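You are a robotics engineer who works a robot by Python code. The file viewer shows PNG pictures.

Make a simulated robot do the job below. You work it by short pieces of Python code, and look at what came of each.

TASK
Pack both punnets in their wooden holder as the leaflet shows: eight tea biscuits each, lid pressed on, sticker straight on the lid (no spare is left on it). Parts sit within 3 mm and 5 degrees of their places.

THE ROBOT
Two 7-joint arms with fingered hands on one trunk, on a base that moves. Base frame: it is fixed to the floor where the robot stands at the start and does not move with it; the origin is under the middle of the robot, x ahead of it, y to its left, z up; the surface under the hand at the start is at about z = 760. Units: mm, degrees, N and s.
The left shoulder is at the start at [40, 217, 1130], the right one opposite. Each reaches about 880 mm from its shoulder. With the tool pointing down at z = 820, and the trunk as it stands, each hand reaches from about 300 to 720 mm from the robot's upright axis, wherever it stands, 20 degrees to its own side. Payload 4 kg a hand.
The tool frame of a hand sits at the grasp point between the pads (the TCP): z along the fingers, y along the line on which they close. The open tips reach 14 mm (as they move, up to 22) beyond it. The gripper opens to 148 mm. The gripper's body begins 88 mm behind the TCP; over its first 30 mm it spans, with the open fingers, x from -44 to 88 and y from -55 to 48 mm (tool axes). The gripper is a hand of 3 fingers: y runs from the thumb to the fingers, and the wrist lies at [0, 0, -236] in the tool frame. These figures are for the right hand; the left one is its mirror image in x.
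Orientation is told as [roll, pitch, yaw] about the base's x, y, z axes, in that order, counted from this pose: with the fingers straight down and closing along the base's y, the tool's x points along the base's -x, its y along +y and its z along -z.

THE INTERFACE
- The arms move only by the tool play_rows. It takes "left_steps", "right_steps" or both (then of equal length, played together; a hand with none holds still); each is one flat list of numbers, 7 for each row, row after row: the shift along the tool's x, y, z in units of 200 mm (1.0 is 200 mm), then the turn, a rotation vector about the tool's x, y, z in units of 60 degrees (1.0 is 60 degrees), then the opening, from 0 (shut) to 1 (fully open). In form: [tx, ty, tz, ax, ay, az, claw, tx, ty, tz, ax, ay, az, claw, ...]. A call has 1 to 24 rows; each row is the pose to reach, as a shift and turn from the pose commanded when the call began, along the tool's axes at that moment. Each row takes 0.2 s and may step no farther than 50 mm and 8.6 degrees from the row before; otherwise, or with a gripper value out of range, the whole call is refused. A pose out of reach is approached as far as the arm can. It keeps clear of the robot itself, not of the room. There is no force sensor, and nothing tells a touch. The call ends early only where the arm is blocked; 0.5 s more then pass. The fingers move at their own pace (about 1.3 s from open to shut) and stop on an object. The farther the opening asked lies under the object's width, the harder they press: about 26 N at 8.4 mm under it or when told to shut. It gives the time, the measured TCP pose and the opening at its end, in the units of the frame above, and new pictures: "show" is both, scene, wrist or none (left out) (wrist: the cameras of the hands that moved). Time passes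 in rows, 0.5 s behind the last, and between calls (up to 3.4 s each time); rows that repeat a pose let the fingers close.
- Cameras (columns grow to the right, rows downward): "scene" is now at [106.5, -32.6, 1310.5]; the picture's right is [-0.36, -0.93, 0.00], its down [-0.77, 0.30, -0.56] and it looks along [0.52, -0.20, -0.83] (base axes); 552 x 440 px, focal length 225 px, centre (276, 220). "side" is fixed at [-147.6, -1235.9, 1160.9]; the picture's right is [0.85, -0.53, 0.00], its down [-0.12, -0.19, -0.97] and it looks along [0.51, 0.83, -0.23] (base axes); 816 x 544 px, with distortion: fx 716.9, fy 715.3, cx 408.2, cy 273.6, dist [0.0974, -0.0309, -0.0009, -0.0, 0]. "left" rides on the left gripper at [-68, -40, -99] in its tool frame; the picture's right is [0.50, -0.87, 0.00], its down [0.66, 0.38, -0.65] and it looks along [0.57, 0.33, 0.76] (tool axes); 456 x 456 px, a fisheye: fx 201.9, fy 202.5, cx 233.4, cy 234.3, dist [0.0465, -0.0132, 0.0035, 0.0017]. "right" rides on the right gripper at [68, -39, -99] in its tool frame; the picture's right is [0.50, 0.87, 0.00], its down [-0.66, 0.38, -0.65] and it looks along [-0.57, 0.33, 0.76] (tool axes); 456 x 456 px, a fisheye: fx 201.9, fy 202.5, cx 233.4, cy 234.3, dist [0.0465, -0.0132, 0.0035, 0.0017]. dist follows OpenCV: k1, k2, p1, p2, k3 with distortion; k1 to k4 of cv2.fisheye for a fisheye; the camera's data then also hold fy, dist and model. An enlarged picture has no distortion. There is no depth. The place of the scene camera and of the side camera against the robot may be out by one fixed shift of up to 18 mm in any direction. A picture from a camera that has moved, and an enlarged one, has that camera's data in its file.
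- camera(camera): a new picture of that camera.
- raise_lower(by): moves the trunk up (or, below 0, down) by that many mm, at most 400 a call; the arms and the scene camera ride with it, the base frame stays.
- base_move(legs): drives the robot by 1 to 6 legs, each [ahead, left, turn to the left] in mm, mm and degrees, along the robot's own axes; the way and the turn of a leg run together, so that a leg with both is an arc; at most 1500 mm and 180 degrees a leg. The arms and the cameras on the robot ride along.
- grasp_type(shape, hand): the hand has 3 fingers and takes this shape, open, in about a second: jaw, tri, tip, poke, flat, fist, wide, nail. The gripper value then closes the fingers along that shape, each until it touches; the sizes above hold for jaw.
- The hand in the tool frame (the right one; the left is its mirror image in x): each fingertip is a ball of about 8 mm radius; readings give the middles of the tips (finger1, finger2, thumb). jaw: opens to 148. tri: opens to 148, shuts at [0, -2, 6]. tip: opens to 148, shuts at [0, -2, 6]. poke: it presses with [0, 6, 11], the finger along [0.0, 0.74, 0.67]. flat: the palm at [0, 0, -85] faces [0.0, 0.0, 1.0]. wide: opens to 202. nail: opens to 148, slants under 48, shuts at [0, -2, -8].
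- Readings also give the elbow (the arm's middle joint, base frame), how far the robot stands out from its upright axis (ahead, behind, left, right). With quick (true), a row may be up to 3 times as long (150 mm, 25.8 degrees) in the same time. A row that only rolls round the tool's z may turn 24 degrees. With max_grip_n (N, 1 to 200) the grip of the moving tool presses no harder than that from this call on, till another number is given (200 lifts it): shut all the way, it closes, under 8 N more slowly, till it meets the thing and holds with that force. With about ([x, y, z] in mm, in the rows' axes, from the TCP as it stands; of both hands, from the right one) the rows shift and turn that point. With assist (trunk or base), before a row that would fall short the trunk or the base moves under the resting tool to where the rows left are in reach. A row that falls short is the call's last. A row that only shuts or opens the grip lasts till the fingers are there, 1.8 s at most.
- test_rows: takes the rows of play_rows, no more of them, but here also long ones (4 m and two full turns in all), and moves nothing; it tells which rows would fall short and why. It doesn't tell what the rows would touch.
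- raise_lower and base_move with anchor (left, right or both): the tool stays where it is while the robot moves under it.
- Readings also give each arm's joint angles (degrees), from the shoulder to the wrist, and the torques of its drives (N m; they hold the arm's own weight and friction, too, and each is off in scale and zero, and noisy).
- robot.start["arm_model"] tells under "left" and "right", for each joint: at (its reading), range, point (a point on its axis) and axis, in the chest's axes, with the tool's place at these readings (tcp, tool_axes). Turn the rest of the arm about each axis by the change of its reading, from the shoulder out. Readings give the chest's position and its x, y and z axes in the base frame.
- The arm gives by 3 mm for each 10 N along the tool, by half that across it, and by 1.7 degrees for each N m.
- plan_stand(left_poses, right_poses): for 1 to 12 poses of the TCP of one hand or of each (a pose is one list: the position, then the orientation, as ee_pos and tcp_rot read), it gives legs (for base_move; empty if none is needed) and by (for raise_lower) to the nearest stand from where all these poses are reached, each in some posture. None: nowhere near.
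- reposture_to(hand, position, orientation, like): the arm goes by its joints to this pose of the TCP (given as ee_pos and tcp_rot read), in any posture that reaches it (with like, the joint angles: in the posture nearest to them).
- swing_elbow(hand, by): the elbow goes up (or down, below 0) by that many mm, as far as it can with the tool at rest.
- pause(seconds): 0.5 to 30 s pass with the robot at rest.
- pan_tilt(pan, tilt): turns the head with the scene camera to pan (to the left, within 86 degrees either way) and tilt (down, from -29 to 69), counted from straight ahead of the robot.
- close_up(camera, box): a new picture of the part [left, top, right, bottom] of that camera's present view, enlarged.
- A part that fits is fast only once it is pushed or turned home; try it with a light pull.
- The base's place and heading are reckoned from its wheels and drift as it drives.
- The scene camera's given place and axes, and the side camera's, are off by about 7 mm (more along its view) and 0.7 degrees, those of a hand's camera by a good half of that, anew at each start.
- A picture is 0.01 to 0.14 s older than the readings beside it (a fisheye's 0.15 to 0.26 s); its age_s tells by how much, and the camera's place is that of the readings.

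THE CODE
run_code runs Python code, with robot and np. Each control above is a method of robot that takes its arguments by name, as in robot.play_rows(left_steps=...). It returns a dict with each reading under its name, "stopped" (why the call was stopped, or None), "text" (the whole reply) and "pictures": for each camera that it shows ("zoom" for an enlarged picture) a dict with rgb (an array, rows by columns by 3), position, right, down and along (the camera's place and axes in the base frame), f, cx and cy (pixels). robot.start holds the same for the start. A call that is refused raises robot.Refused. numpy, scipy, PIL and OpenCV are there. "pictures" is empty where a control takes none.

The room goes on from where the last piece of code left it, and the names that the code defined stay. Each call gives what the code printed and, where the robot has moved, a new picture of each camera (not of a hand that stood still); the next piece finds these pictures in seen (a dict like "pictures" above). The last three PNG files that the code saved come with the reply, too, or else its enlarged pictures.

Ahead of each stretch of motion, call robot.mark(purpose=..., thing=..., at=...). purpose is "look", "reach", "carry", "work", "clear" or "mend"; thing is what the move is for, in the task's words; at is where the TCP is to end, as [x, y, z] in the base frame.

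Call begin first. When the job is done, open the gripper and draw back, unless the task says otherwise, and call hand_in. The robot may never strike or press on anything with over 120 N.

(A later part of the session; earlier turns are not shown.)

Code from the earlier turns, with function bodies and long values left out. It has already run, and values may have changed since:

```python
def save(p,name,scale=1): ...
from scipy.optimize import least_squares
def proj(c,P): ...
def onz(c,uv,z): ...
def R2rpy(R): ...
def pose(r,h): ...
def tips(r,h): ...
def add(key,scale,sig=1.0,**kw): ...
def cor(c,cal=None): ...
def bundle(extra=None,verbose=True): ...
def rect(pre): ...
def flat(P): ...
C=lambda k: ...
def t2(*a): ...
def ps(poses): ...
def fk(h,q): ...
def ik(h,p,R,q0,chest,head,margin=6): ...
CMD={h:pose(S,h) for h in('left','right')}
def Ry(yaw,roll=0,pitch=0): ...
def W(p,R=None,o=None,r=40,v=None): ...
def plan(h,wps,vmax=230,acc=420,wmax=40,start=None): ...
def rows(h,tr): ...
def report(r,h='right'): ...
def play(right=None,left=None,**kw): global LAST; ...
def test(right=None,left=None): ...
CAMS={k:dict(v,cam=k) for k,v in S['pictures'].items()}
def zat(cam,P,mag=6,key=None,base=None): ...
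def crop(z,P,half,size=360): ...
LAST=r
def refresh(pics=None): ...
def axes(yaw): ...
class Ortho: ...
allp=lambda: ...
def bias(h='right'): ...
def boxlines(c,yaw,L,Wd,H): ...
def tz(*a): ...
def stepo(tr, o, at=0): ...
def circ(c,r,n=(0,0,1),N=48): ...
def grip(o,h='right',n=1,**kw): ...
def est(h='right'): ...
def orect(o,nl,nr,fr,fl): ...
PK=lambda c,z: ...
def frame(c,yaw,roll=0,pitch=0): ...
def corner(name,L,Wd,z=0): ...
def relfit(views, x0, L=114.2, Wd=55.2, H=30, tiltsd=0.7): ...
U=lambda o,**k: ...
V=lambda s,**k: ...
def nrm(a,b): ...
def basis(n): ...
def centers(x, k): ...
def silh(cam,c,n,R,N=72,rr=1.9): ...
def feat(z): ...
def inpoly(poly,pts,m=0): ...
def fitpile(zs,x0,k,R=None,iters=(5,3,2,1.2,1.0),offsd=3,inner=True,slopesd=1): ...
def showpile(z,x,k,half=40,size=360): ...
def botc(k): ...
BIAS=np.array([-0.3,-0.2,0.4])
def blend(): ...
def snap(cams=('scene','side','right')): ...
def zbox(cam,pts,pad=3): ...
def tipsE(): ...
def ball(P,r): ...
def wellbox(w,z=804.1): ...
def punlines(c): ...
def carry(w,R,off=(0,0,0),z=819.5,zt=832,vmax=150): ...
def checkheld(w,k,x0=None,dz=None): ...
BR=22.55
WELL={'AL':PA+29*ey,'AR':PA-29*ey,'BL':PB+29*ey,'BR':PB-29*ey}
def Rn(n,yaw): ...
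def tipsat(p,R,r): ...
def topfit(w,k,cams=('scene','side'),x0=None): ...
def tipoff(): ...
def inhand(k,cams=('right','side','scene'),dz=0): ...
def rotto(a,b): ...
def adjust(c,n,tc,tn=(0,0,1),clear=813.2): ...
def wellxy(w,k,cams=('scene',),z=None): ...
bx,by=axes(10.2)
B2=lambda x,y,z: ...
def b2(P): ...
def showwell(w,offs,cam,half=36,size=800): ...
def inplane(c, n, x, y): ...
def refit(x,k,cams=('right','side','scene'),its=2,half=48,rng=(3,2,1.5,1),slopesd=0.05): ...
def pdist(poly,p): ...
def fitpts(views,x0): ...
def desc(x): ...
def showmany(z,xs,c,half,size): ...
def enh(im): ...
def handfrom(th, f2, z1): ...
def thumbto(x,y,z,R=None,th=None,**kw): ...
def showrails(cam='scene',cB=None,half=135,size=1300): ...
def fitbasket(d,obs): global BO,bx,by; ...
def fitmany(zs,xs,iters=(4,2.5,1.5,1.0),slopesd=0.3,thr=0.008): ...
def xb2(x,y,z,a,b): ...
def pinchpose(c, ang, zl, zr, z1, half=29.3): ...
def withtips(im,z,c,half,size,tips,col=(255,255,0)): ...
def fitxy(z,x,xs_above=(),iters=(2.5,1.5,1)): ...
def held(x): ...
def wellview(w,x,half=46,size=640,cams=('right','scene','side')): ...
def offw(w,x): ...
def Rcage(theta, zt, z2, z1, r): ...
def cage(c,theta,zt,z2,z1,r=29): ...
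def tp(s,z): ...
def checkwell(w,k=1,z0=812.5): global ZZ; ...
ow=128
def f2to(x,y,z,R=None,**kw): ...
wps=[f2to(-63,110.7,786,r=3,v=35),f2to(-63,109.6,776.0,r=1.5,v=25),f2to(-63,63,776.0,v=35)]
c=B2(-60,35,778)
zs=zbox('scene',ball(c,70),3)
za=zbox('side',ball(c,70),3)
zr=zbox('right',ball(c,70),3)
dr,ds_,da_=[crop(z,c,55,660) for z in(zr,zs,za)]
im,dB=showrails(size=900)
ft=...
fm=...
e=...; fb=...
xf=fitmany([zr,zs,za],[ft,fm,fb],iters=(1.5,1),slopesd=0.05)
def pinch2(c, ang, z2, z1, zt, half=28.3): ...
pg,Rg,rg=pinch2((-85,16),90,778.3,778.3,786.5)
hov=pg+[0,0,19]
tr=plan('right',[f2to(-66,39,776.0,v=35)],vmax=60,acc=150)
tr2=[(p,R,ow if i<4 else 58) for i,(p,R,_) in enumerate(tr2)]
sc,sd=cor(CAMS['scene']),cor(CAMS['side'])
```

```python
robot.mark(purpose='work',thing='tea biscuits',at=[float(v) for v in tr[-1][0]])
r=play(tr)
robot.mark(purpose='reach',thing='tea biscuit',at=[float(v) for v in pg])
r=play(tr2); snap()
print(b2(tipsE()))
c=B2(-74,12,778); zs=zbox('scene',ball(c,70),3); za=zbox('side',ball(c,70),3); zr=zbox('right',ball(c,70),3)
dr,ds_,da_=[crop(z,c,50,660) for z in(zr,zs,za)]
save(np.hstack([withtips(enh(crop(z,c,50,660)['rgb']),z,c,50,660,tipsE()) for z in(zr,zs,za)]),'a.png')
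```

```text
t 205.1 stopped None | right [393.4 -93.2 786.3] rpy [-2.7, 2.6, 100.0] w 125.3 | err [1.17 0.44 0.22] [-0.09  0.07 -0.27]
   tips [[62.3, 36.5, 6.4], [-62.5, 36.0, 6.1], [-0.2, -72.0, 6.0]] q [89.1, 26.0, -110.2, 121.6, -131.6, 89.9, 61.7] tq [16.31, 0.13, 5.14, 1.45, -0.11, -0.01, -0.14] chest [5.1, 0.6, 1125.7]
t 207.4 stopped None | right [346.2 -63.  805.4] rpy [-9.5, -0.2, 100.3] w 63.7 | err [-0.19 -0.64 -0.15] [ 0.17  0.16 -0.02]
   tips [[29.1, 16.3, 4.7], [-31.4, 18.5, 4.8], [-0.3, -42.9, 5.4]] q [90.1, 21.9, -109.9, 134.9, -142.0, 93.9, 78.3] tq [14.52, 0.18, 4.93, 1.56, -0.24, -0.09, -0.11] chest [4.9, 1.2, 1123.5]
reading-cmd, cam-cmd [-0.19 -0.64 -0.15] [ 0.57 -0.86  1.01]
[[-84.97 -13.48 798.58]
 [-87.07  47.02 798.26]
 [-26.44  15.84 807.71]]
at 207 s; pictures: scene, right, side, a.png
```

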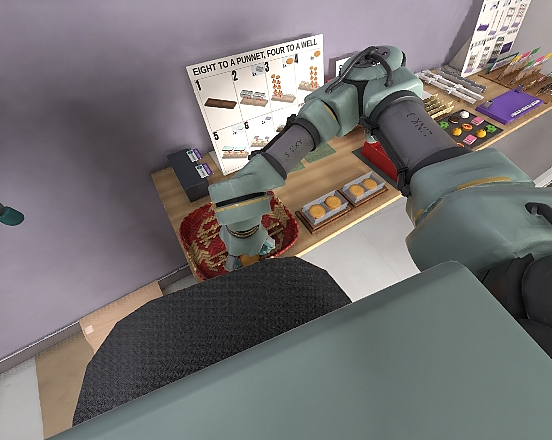

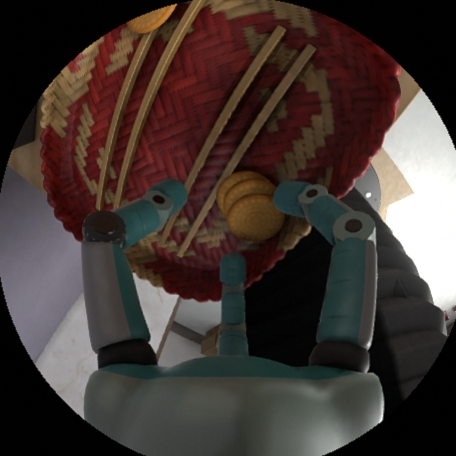

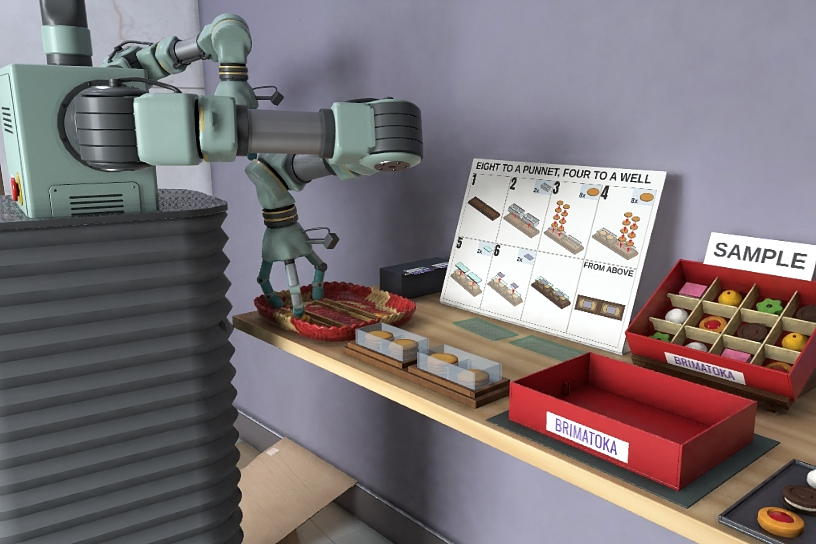

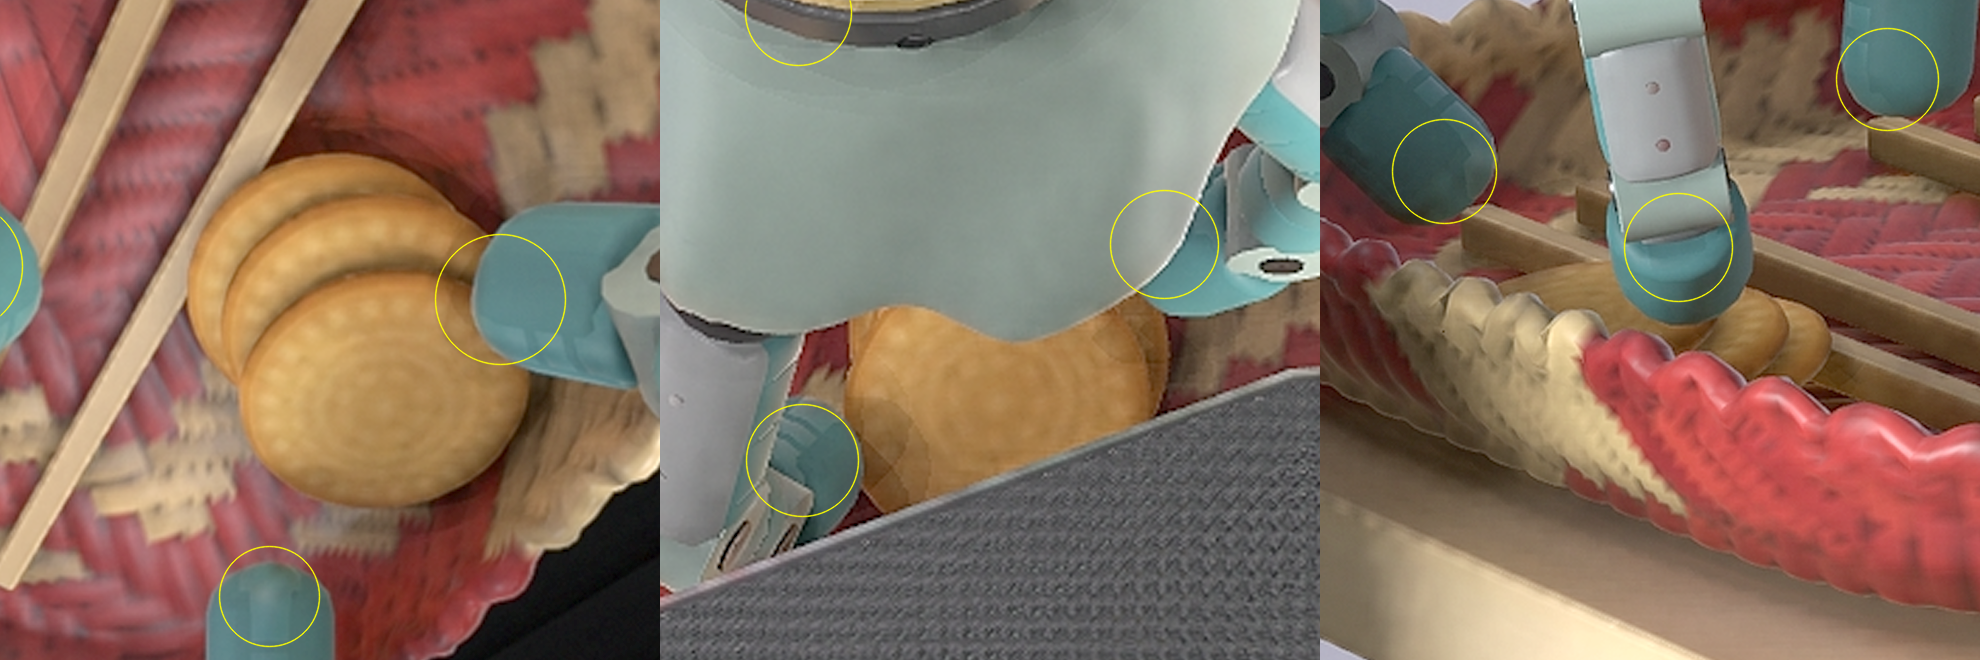

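```python
ft,e=fitpts([(dr,[(239,400),(258,345),(320,292),(400,272),(450,276),(528,385),(515,440),(455,492),(380,507),(300,490),(255,450)]),(ds_,[(186,400),(198,350),(235,310),(195,460),(225,510),(492,410),(487,365)]),(da_,[(175,285),(230,265),(285,260),(395,325),(385,352)])],xb2(-86,16,778,-.2,0)); print(desc(ft),e)
fm,e=fitpts([(dr,[(221,340),(235,280),(290,222),(370,195),(440,203),(485,230),(232,378)]),(ds_,[(508,340),(505,385)]),(da_,[(435,290),(462,308),(469,332),(455,360),(430,380)])],xb2(-73,10,775.5,-.2,0)); print(desc(fm),e)
fb,e=fitpts([(dr,[(187,285),(205,225),(260,175),(345,152),(410,168),(450,205),(200,345),(225,372)]),(da_,[(480,302),(505,320),(512,342),(497,372),(478,388)])],xb2(-66,9,772.5,-.2,0)); print(desc(fb),e)
xf=fitmany([zr,zs,za],[ft,fm,fb],iters=(1.5,1),slopesd=0.03)
for nm,z in(('hand',zr),('scene',zs)):
    x,e,n=fitxy(z,xf[0]); print(nm,desc(x),e,n)
x,e,n=fitxy(zr,xf[1],[xf[0]]); print('mid hand',desc(x),e,n)
save(np.hstack([withtips(enh(showmany(z,xf,c,50,660)),z,c,50,660,tipsE()) for z in(zr,zs,za)]),'a.png')
print(b2(CAMS['right']['tcp']),b2(CMD['right'][0]+BIAS))
```

```text
[-87.2  16.9 779. ] normal(basket) -0.196 0.002 tilt 11.1 0.7322212690217742
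[-79.4   9.9 776.1] normal(basket) -0.233 -0.057 tilt 13.5 0.7688865873371957
[-71.4   9.4 770.8] normal(basket) -0.317 0.033 tilt 17.7 0.7643637811242155
[-87.4  17.  779.2] normal(basket) -0.182 0.025 tilt 10.4 (0.19, 101)
[-79.4   9.8 775.7] normal(basket) -0.230 -0.048 tilt 13.2 (0.19, 41)
[-72.    9.8 770.4] normal(basket) -0.303 0.002 tilt 16.9 (0.24, 54)
hand [-87.5  16.9 779.2] normal(basket) -0.182 0.025 tilt 10.4 0.058510331751302845 63
scene [-86.1  17.4 779.2] normal(basket) -0.182 0.025 tilt 10.4 0.13264176079048923 17
mid hand [-79.5   9.8 775.7] normal(basket) -0.230 -0.048 tilt 13.2 0.11930208535397528 21
[-69.64  15.59 805.97] [-69.89  16.   805.95]
at 207 s; pictures: a.png
```

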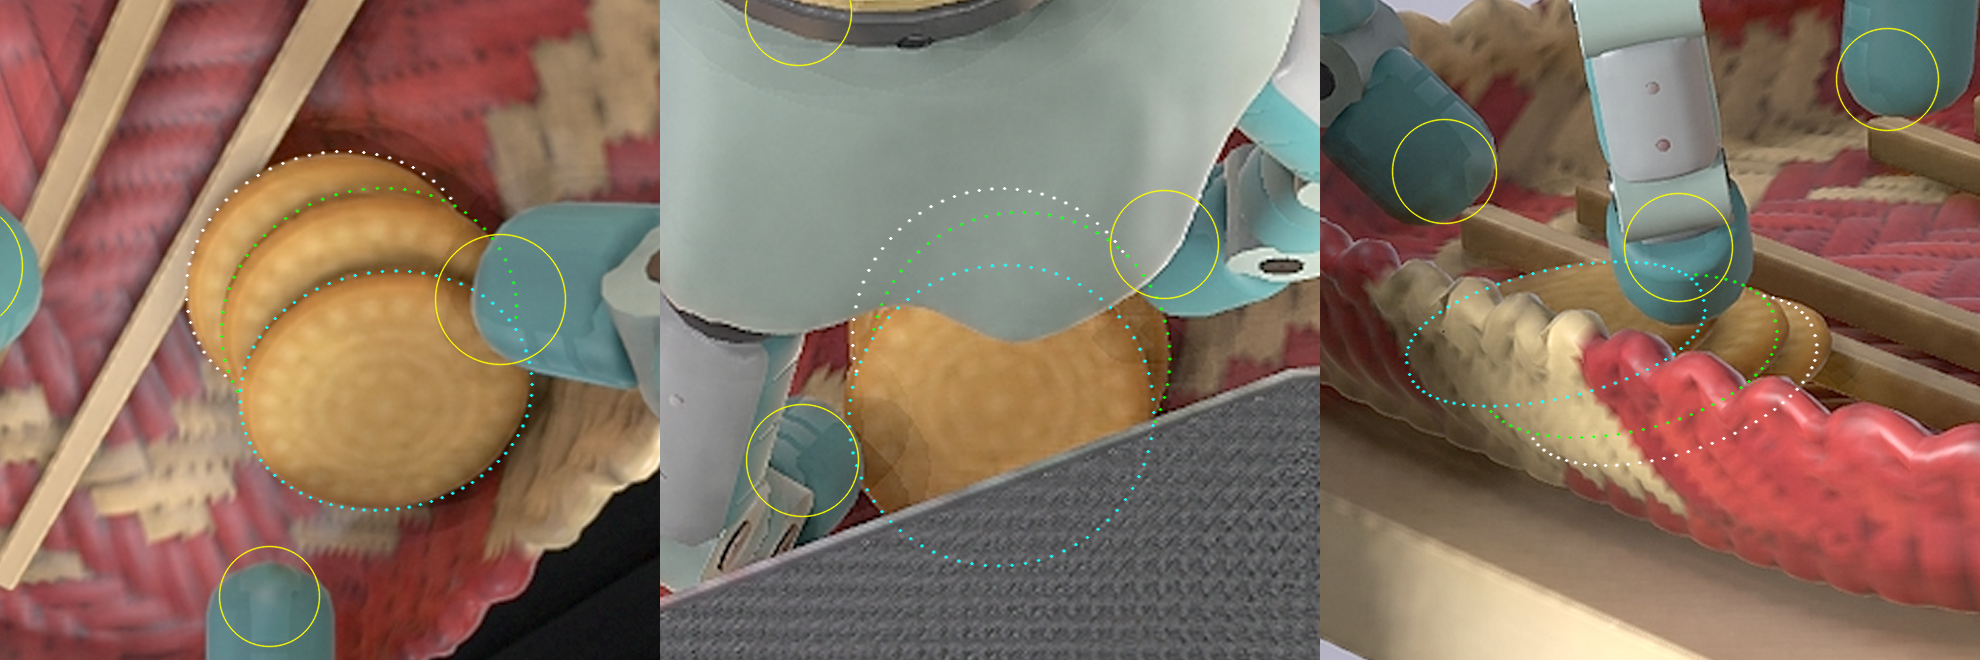

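```python
pg,Rg,rg=pinch2((-87.3,16.3),90,778.7,778.7,786.7); print(b2(tipsat(pg,Rg,40.5)))
robot.mark(purpose='reach',thing='tea biscuit',at=[float(v) for v in pg])
r=play(stepo(plan('right',[W(pg+[0,0,10]-BIAS,Rg,r=3,v=25),W(pg-BIAS,v=25)],vmax=50,acc=120),65,at=0))
print(b2(pose(LAST,'right')[0]+np.array(LAST['right_fingertips'])@pose(LAST,'right')[1].T))
r=grip(43,max_grip_n=5); snap()
print(b2(tipsE()),LAST['right_fingertips'])
c=B2(-78,14,778); zs=zbox('scene',ball(c,70),3); za=zbox('side',ball(c,70),3); zr=zbox('right',ball(c,70),3)
dr,ds_,da_=[crop(z,c,50,660) for z in(zr,zs,za)]
save(np.hstack([withtips(enh(showmany(z,xf,c,50,660)),z,c,50,660,tipsE()) for z in(zr,zs,za)]),'a.png')
```

```text
[[-91.16 -18.77 778.06]
 [-91.16  51.37 778.06]
 [-31.22  16.3  787.98]]
t 208.8 stopped None | right [344.4 -62.9 788.1] rpy [-9.5, -0.2, 100.3] w 64.7 | err [ 0.29 -0.43  1.21] [ 0.22 -0.07 -0.02]
   tips [[34.1, 20.5, 4.6], [-34.8, 20.1, 5.5], [0.2, -40.7, 5.8]] q [87.8, 21.5, -111.6, 134.1, -145.1, 93.4, 79.1] tq [14.38, -0.81, 4.68, 1.42, -0.31, -0.1, -0.07] chest [5.0, 1.2, 1123.4]
[[-91.09 -18.09 780.06]
 [-90.52  50.81 779.48]
 [-30.52  15.75 789.1 ]]
t 210.4 stopped None | right [344.5 -63.  788. ] rpy [-9.5, -0.2, 100.3] w 46.1 | err [ 0.39 -0.53  1.11] [ 0.22 -0.07 -0.02]
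   tips [[28.8, 14.6, 5.1], [-28.2, 13.6, 4.8], [-0.3, -26.2, 4.3]] q [87.8, 21.5, -111.7, 134.1, -145.1, 93.4, 79.1] tq [14.76, -0.24, 4.92, 1.8, -0.2, -0.04, -0.1] chest [4.9, 1.2, 1123.4]
reading-cmd, cam-cmd [ 0.39 -0.53  1.11] [ 0.16 -0.46 -0.64]
[[-85.4  -12.73 779.67]
 [-84.42  44.27 780.27]
 [-45.27  16.32 787.26]] [[28.8, 14.6, 5.1], [-28.2, 13.6, 4.8], [-0.3, -26.2, 4.3]]
at 210 s; pictures: scene, right, side, a.png
```

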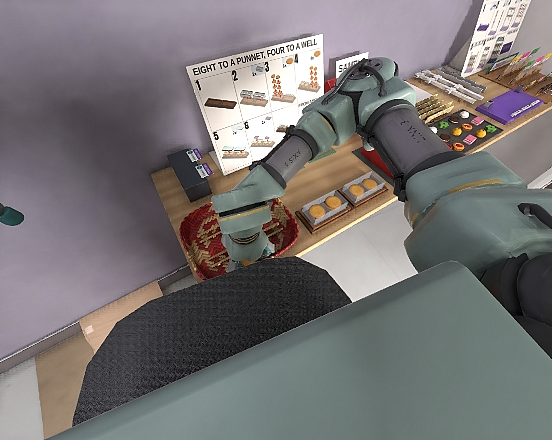

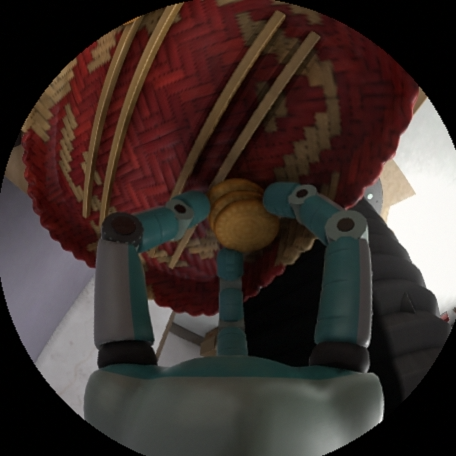

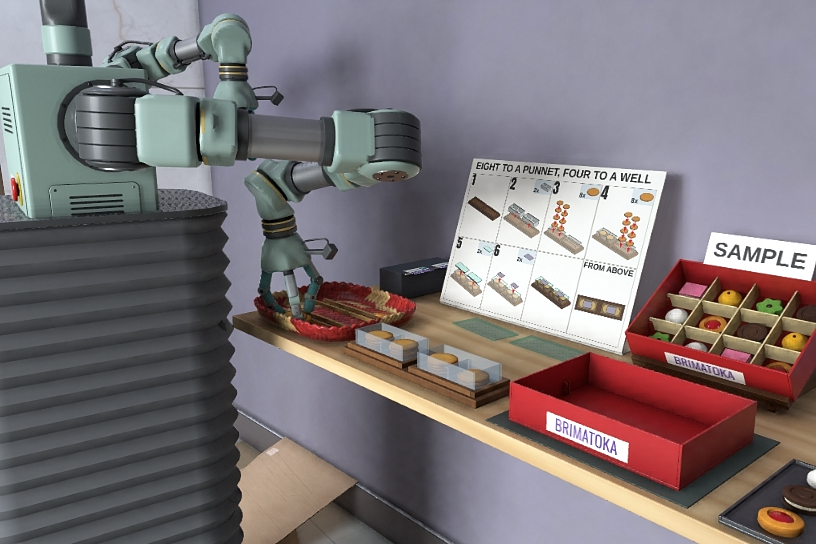

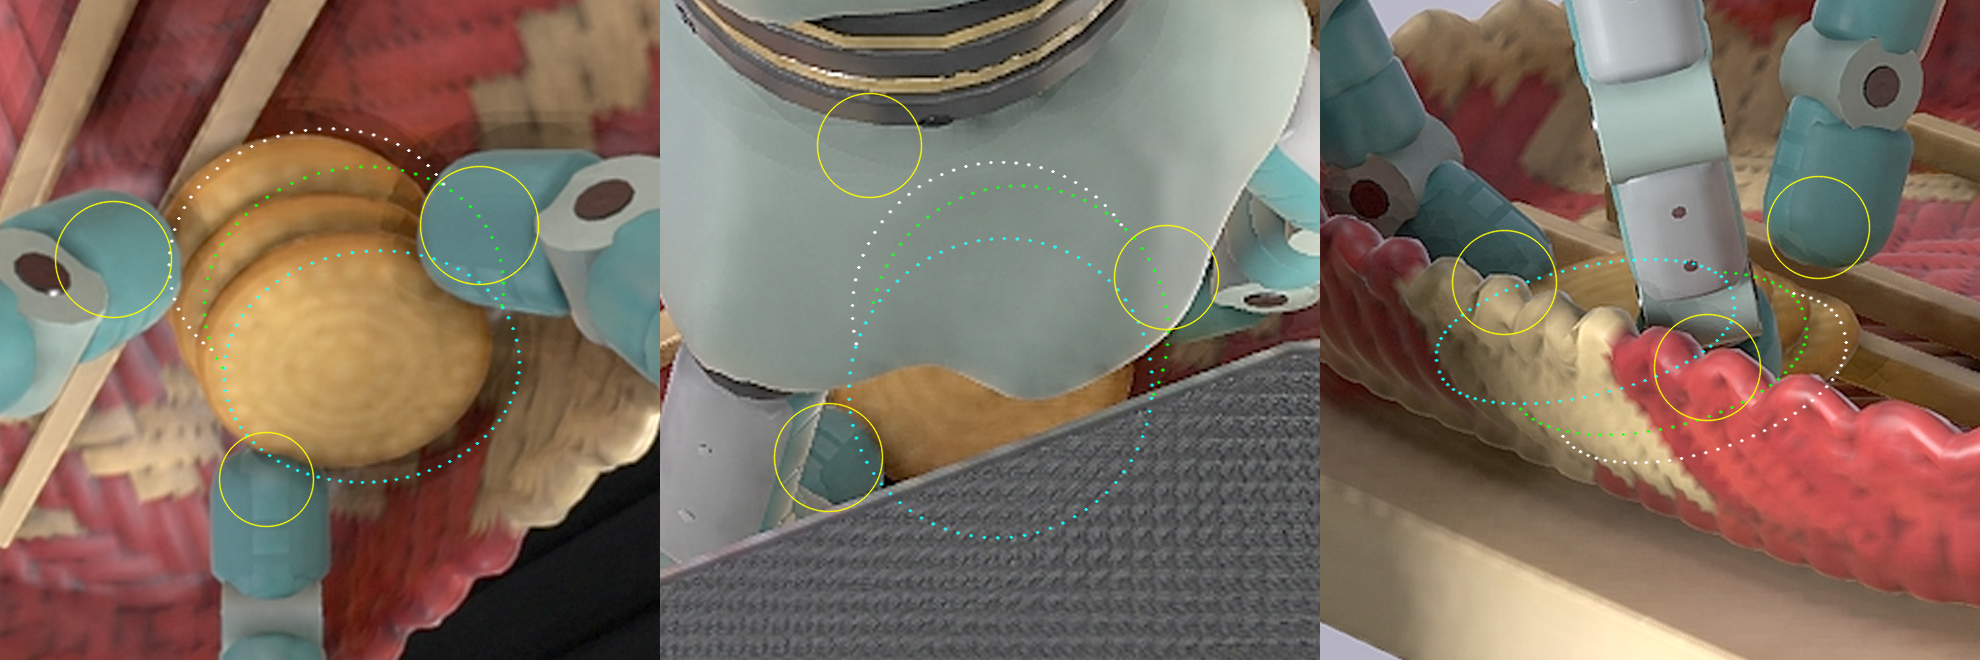

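```python
def ptsxy(d,pts,x):
    x=np.array(x,float); cam=cor(d)
    def f(v):
        c_=x[:3]+[v[0],v[1],0]; s=silh(cam,c_,nrm(x[3],x[4]),BR); ppm=cam['f']/((c_-cam['position'])@cam['along'])
        return np.array([pdist(s,np.array(p,float))/ppm for p in pts])
    s=least_squares(f,[0,0],loss='soft_l1',f_scale=.4); x[:2]+=s.x; return x,np.sqrt(np.mean(s.fun**2))
pt=[(204,350),(218,300),(270,252),(350,231),(410,238),(490,340),(478,395),(420,450),(340,468),(222,410)]
pm=[(180,310),(195,265),(245,218),(320,194),(390,200),(415,211),(190,355)]
pb=[(175,210),(215,165),(270,139),(310,135),(370,148),(410,178)]
for z_ in(779.5,780.5,781.5):
    a,e=ptsxy(dr,pt,xb2(-83,16,z_,-.2,0)); b,e2=ptsxy(dr,pm,xb2(-76,13,z_-3.6,-.2,0)); c3,e3=ptsxy(dr,pb,xb2(-69,10,z_-7.3,-.2,0))
    print(desc(a),round(e,2),'|',b2(b[:3]).round(1),round(e2,2),'|',b2(c3[:3]).round(1),round(e3,2))
ft,e=fitpts([(dr,pt),(ds_,[(172,392),(225,478),(470,370),(468,398)]),(da_,[(235,275),(290,258),(320,255)])],a); print(desc(ft),e)
```

```text
[-82.9  16.3 779.5] normal(basket) -0.200 -0.000 tilt 11.3 0.56 | [-78.   14.8 775.9] 0.25 | [-71.1  11.5 772.2] 0.35
[-82.7  15.8 780.5] normal(basket) -0.200 -0.000 tilt 11.3 0.71 | [-77.9  14.3 776.9] 0.26 | [-71.   11.1 773.2] 0.38
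[-82.5  15.3 781.5] normal(basket) -0.200 -0.000 tilt 11.3 0.87 | [-77.9  13.9 777.9] 0.3 | [-71.   10.7 774.2] 0.41
[-82.9  17.5 778. ] normal(basket) -0.215 -0.029 tilt 12.2 0.47551884509054154
at 210 s; pictures: none, as the robot has not moved
```

```python
p0,R0=CMD['right']
p1=p0+6.6*bx-1.3*by+[0,0,1.3]
robot.mark(purpose='work',thing='tea biscuit',at=[float(v) for v in p1])
r=play(plan('right',[W(p1,v=20)],vmax=40,acc=100))
r=grip(57); snap()
print(b2(tipsE()),LAST['right_fingertips'])
c=B2(-76,14,778); zs=zbox('scene',ball(c,70),3); za=zbox('side',ball(c,70),3); zr=zbox('right',ball(c,70),3)
dr,ds_,da_=[crop(z,c,44,660) for z in(zr,zs,za)]
save(np.hstack([withtips(enh(crop(z,c,44,660)['rgb']),z,c,44,660,tipsE()) for z in(zr,zs,za)]),'a.png')
```

```text
t 211.3 stopped None | right [350.3 -62.4 786.5] rpy [-9.5, -0.2, 100.3] w 46.1 | err [-0.53  0.17 -1.69] [ -6.76  -8.46 100.03]
   tips [[28.8, 14.6, 5.1], [-28.2, 13.6, 4.8], [-0.3, -26.2, 4.3]] q [88.0, 22.0, -111.4, 133.1, -144.3, 92.8, 78.0] tq [15.43, 0.19, 5.16, 1.37, -0.14, -0.14, -0.15] chest [5.0, 1.2, 1123.4]
t 212.2 stopped None | right [351.2 -63.4 788. ] rpy [-9.5, -0.2, 100.3] w 57.7 | err [ 0.37 -0.83 -0.19] [ -6.76  -8.46 100.03]
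   tips [[32.2, 18.3, 6.1], [-31.8, 18.1, 5.8], [-0.2, -35.9, 5.6]] q [88.0, 22.0, -111.4, 133.0, -144.3, 92.7, 77.8] tq [14.79, 0.23, 5.04, 1.4, -0.16, -0.15, -0.15] chest [4.9, 1.2, 1123.4]
reading-cmd, cam-cmd [ 0.37 -0.83 -0.19] [-26.97 -51.95  -6.99]
[[ -62.7   -34.5   779.37]
 [-111.46    6.61  774.07]
 [ -53.99   27.55  787.23]] [[32.2, 18.3, 6.1], [-31.8, 18.1, 5.8], [-0.2, -35.9, 5.6]]
at 212 s; pictures: scene, right, side, a.png
```

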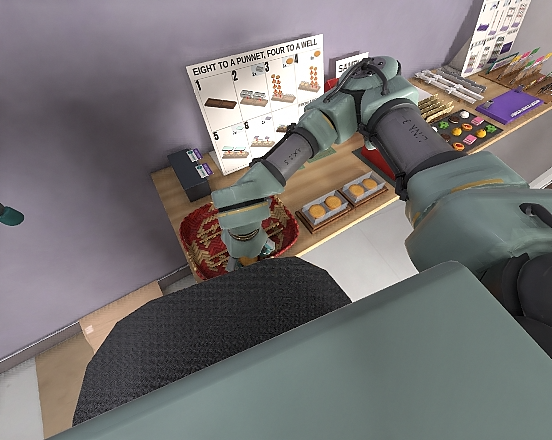

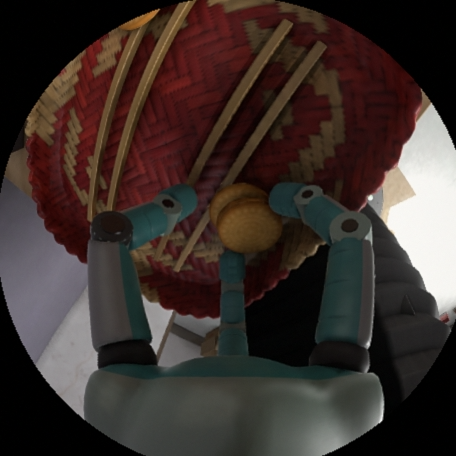

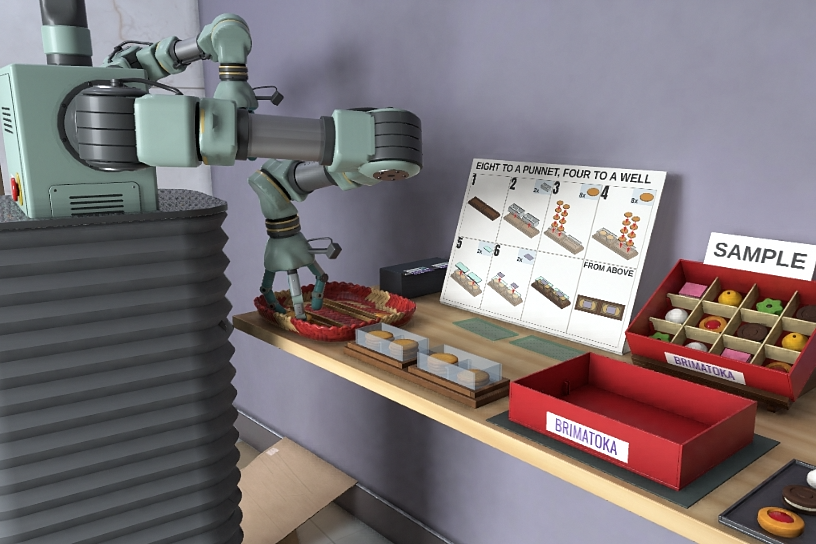

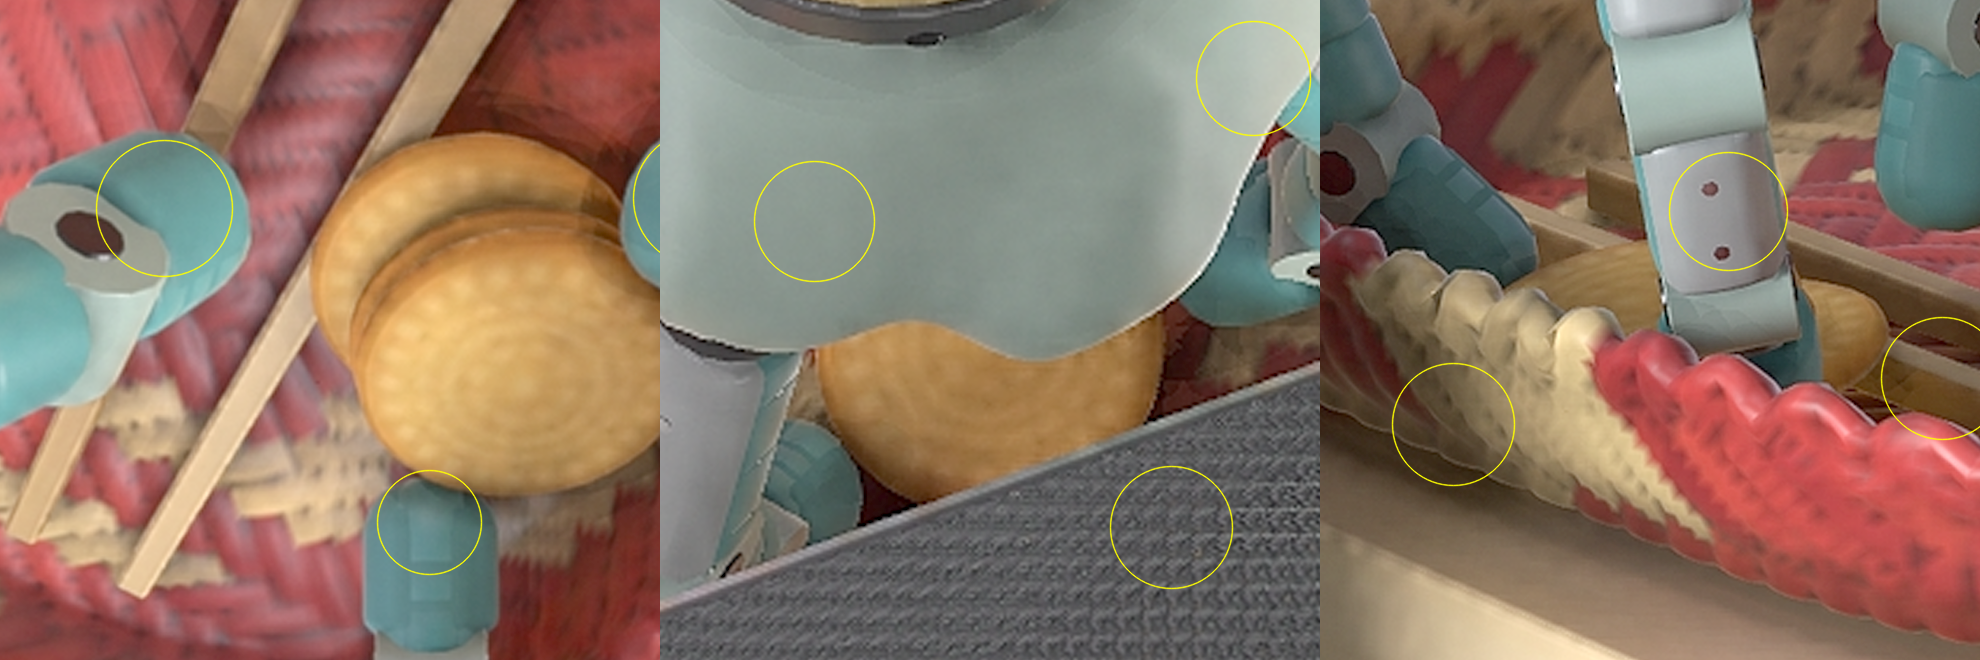

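```python
R0=np.diag([-1.,1.,-1.])
snap(); print(b2(tipsE()))
zs=zbox('scene',ball(c,70),3); za=zbox('side',ball(c,70),3); zr=zbox('right',ball(c,70),3)
dr,ds_,da_=[crop(z,c,44,660) for z in(zr,zs,za)]
xf=fitmany([zr,zs,za],[xb2(-78.5,15,780,-.2,0),xb2(-77,14.5,775.7,-.2,0),xb2(-70,11,772,-.2,0)],iters=(3,2,1.2),slopesd=0.02)
save(np.hstack([withtips(enh(showmany(z,xf,c,44,660)),z,c,44,660,tipsE()) for z in(zr,zs,za)]),'a.png')
```

```text
reading-cmd, cam-cmd [ 0.37 -0.83 -0.19] [-0.58 -0.71 -0.76]
[[-82.54 -17.57 778.9 ]
 [-82.39  46.43 779.36]
 [-29.17  14.8  788.42]]
[-79.5  15.4 779.6] normal(basket) -0.245 0.022 tilt 13.8 (0.18, 87)
[-77.3  14.8 777.3] normal(basket) -0.166 0.040 tilt 9.7 (0.08, 24)
[-68.3  10.7 773.6] normal(basket) -0.135 0.018 tilt 7.8 (0.16, 57)
at 212 s; pictures: a.png
```

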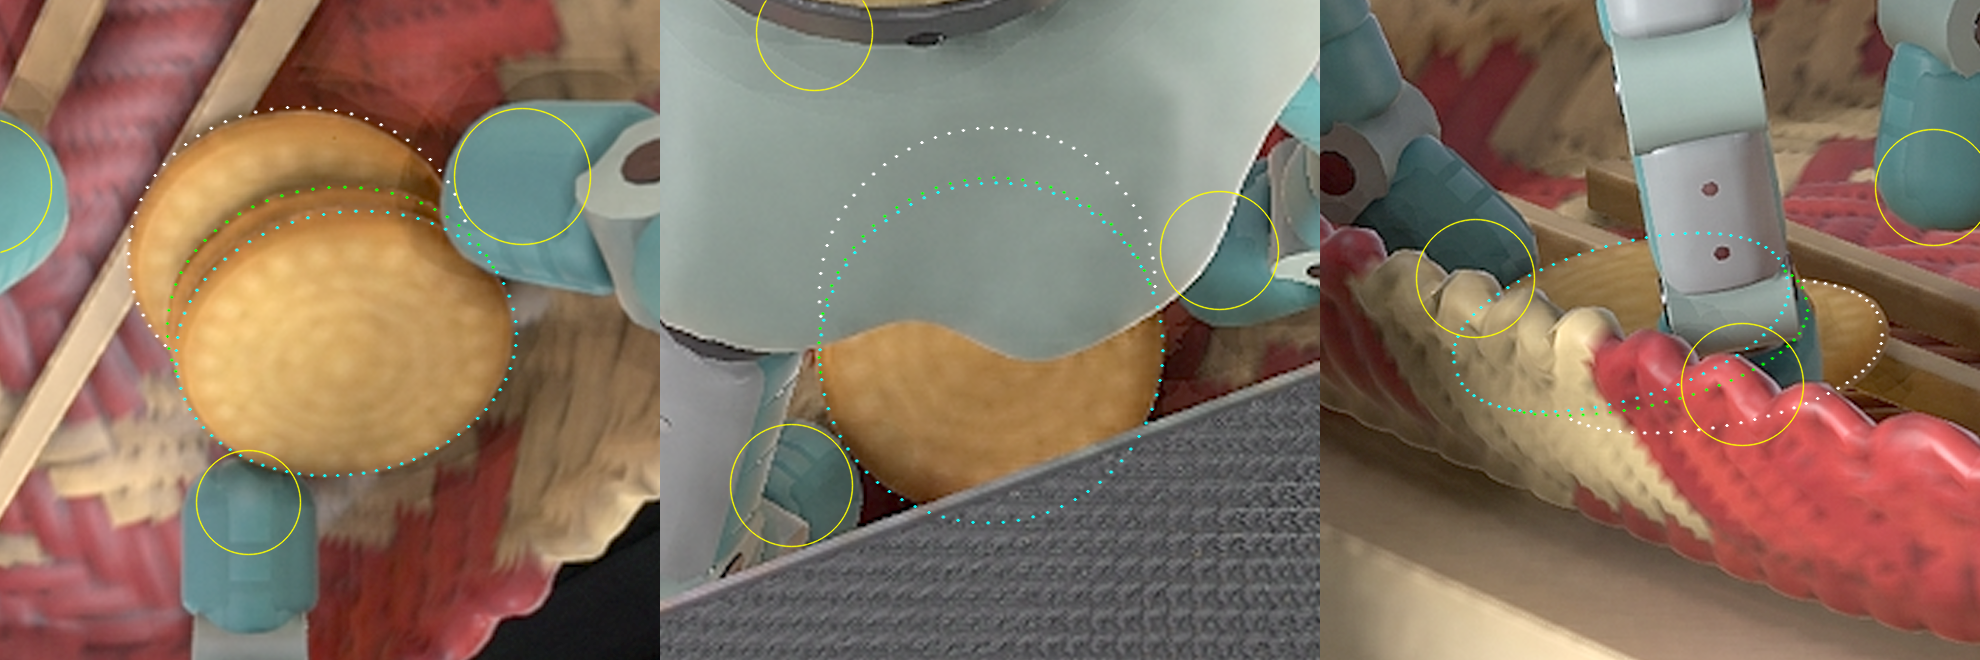

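```python
pg,Rg,rg=pinch2((-79.2,15.0),90,775.3,775.3,784.6); print(b2(tipsat(pg,Rg,36.5)))
robot.mark(purpose='reach',thing='tea biscuits',at=[float(v) for v in pg])
r=play(plan('right',[W(pg-BIAS,Rg,v=15)],vmax=40,acc=100))
r=grip(42,max_grip_n=5)
print(b2(pose(LAST,'right')[0]+np.array(LAST['right_fingertips'])@pose(LAST,'right')[1].T))
p0=CMD['right'][0]
robot.mark(purpose='carry',thing='tea biscuits',at=[float(v) for v in p0+[0,0,12]])
r=play(plan('right',[W(p0+[0,0,12]+2*bx,v=20)],vmax=40,acc=100)); snap()
print(b2(tipsE()),LAST['right_fingertips'])
c=B2(-75,14,786); zs=zbox('scene',ball(c,70),3); za=zbox('side',ball(c,70),3); zr=zbox('right',ball(c,70),3)
dr,ds_,da_=[crop(z,c,44,660) for z in(zr,zs,za)]
save(np.hstack([withtips(enh(crop(z,c,44,660)['rgb']),z,c,44,660,tipsE()) for z in(zr,zs,za)]),'a.png')
```

```text
[[-81.08 -16.61 774.94]
 [-81.08  46.61 774.94]
 [-27.32  15.   785.33]]
t 213.1 stopped None | right [351.3 -62.4 783.1] rpy [-10.5, 0.1, 100.2] w 58.0 | err [-0.78 -0.06 -0.79] [-0.18  0.41 -0.13]
   tips [[32.2, 18.3, 6.1], [-31.8, 18.1, 5.8], [-0.2, -35.9, 5.6]] q [87.6, 21.6, -112.2, 133.2, -146.4, 93.1, 78.8] tq [14.63, -0.83, 4.76, 1.56, -0.32, -0.12, -0.17] chest [4.9, 1.3, 1123.4]
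t 218.2 stopped None | right [351.5 -62.3 783. ] rpy [-10.5, 0.1, 100.2] w 47.6 | err [-0.58  0.04 -0.89] [-0.18  0.41 -0.13]
   tips [[29.5, 13.8, 4.7], [-28.1, 14.4, 5.3], [0.5, -26.6, 4.4]] q [87.6, 21.6, -112.2, 133.1, -146.4, 93.0, 78.8] tq [15.08, -0.34, 5.03, 1.72, -0.22, -0.03, -0.12] chest [4.9, 1.2, 1123.4]
[[-77.3  -14.2  775.92]
 [-77.66  43.4  775.12]
 [-37.57  14.73 783.52]]
t 219.7 stopped None | right [354.3 -61.8 794.6] rpy [-10.5, 0.1, 100.2] w 47.6 | err [ 0.26  0.19 -1.29] [-0.18  0.41 -0.13]
   tips [[29.5, 13.8, 4.7], [-28.1, 14.4, 5.3], [0.5, -26.6, 4.4]] q [88.9, 22.0, -111.0, 133.6, -144.5, 93.5, 78.0] tq [15.64, -0.48, 5.3, 1.97, -0.16, 0.04, -0.05] chest [4.9, 1.2, 1123.4]
reading-cmd, cam-cmd [ 0.26  0.19 -1.29] [ 0.38 -0.43 -1.45]
[[-74.66 -14.5  788.02]
 [-75.02  43.1  787.25]
 [-34.93  14.42 795.65]] [[29.5, 13.8, 4.7], [-28.1, 14.4, 5.3], [0.5, -26.6, 4.4]]
at 220 s; pictures: scene, right, side, a.png
```

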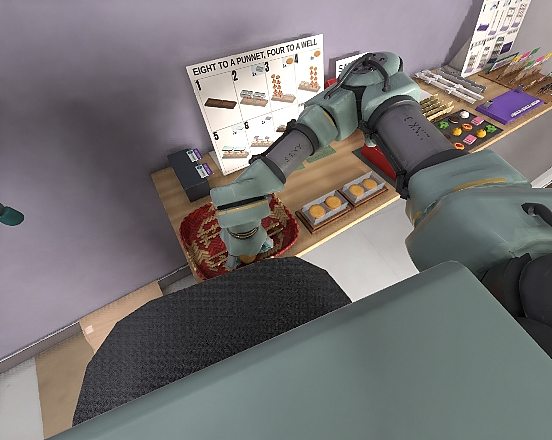

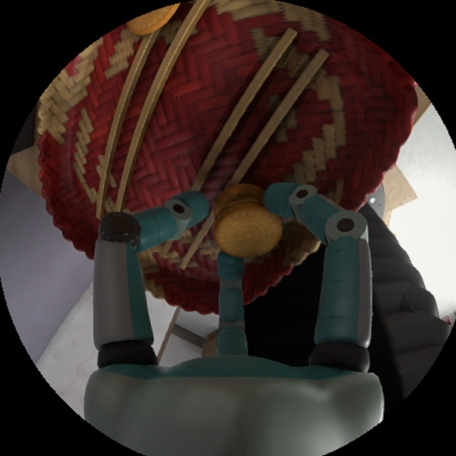

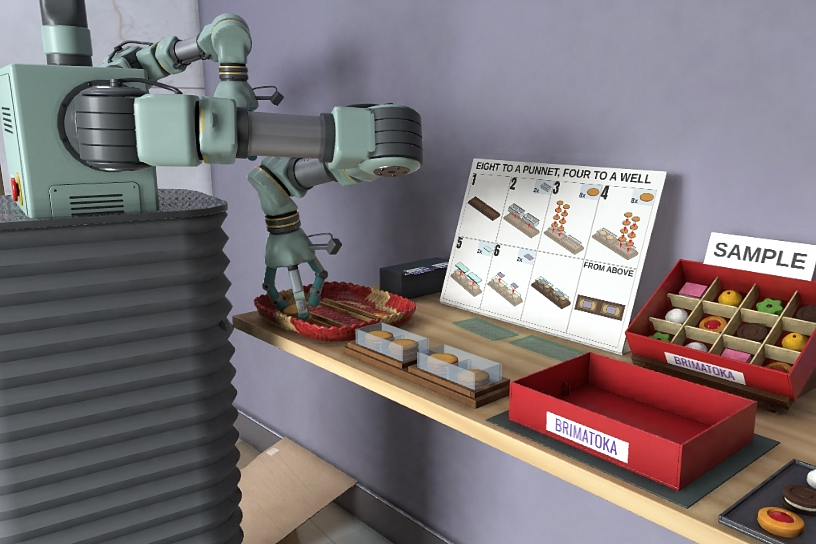

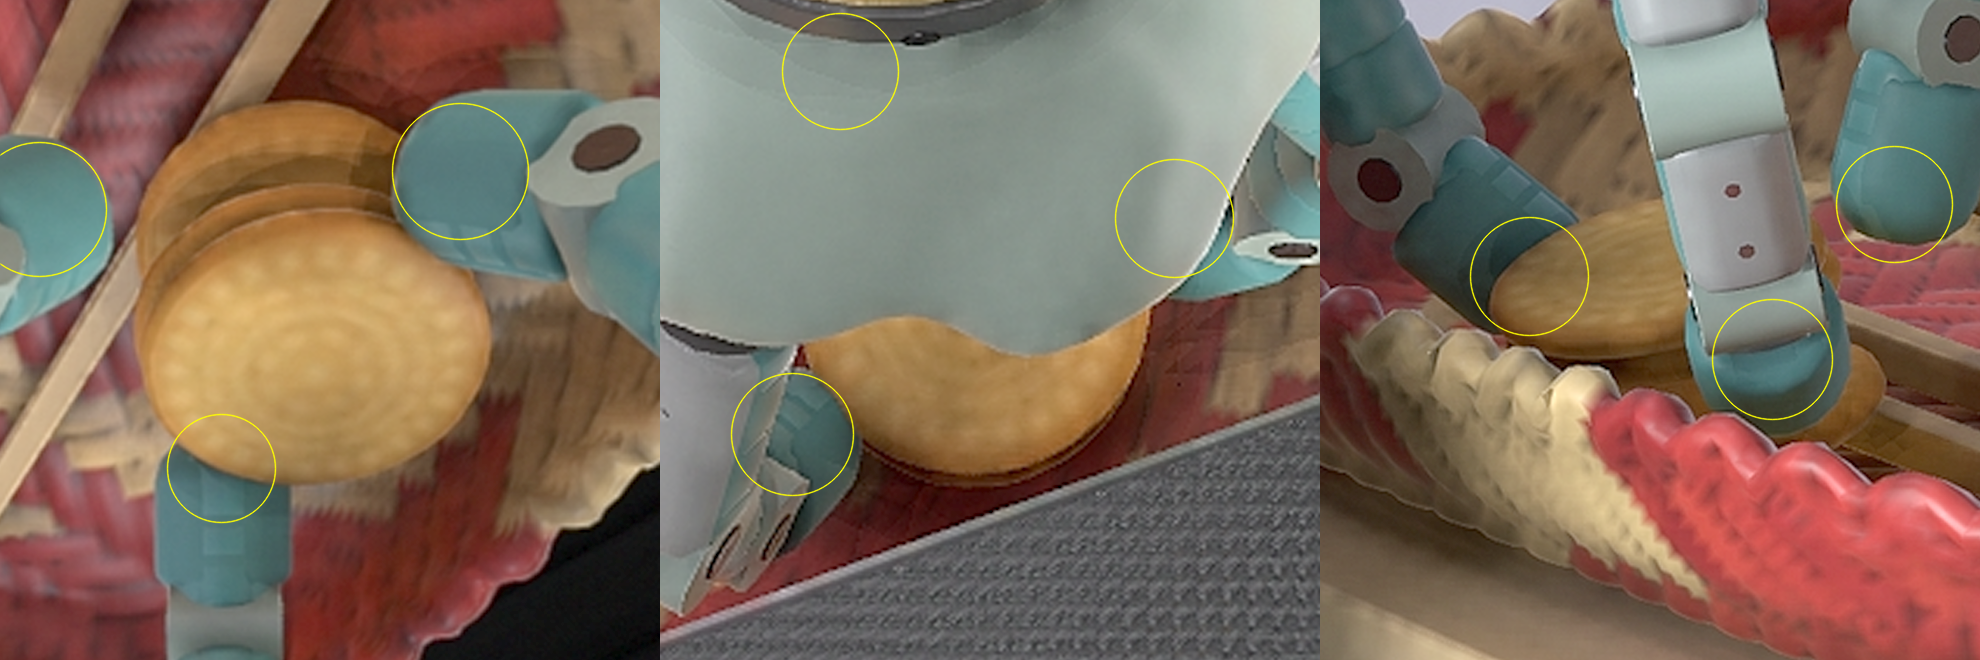

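```python
p0,Rh=CMD['right']; off=np.array([0.3,13.2,5.5])
Rl=Ry(100,0.7*0.17,0.7); cd=B2(-66,4,826); p1=cd-Rl@off
robot.mark(purpose='carry',thing='tea biscuits',at=[float(v) for v in [*WELL['BR'][:2],819.5]])
r=play(plan('right',[W(p0+[0,0,14]+2*bx,r=6,v=45),W(p1-BIAS,Rl,v=60)],vmax=70,acc=150,wmax=20)); snap()
print(b2(tipsE()),LAST['right_fingertips'])
zs=zbox('scene',ball(cd,55),3); za=zbox('side',ball(cd,55),3); zr=zbox('right',ball(cd,55),3)
xp,e,n=fitpile([zr,zs,za],[*(cd+[0,0,4.85]),0,0,0,0],2,iters=(4,3,2,1.2,1)); cs,nn=centers(xp,2)
print([b2(q).round(1) for q in cs],np.degrees(np.arctan(xp[3:5])),e,n); print('in hand',[CAMS['right']['R'].T@(q-CAMS['right']['tcp']) for q in cs])
save(np.hstack([enh(showpile(z,xp,2,42,640)) for z in(zr,zs,za)]),'a.png')
```

```text
t 221.6 stopped None | right [365.2 -70.4 831.9] rpy [0.1, 0.5, 100.2] w 47.4 | err [-0.12  0.42  0.83] [0.2  0.02 0.2 ]
   tips [[29.5, 13.8, 4.7], [-28.1, 14.4, 5.3], [0.5, -26.6, 4.4]] q [92.9, 24.3, -105.1, 125.4, -123.9, 93.0, 63.5] tq [15.89, -0.87, 5.56, 0.55, 0.0, -0.04, -0.17] chest [5.0, 1.2, 1123.4]
reading-cmd, cam-cmd [-0.12  0.42  0.83] [-0.75 -0.63  1.23]
[[-66.73 -25.15 827.51]
 [-67.22  32.44 826.33]
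 [-26.27   3.77 827.44]] [[29.5, 13.8, 4.7], [-28.1, 14.4, 5.3], [0.5, -26.6, 4.4]]
[array([-65. ,   4.7, 830.9]), array([-64.1,   3.9, 826. ])] [0.86 0.52] 0.21280310106661537 170
in hand [array([-0.33, 12.17,  1.02]), array([ 0.39, 11.25,  5.88])]
at 222 s; pictures: scene, right, side, a.png
```

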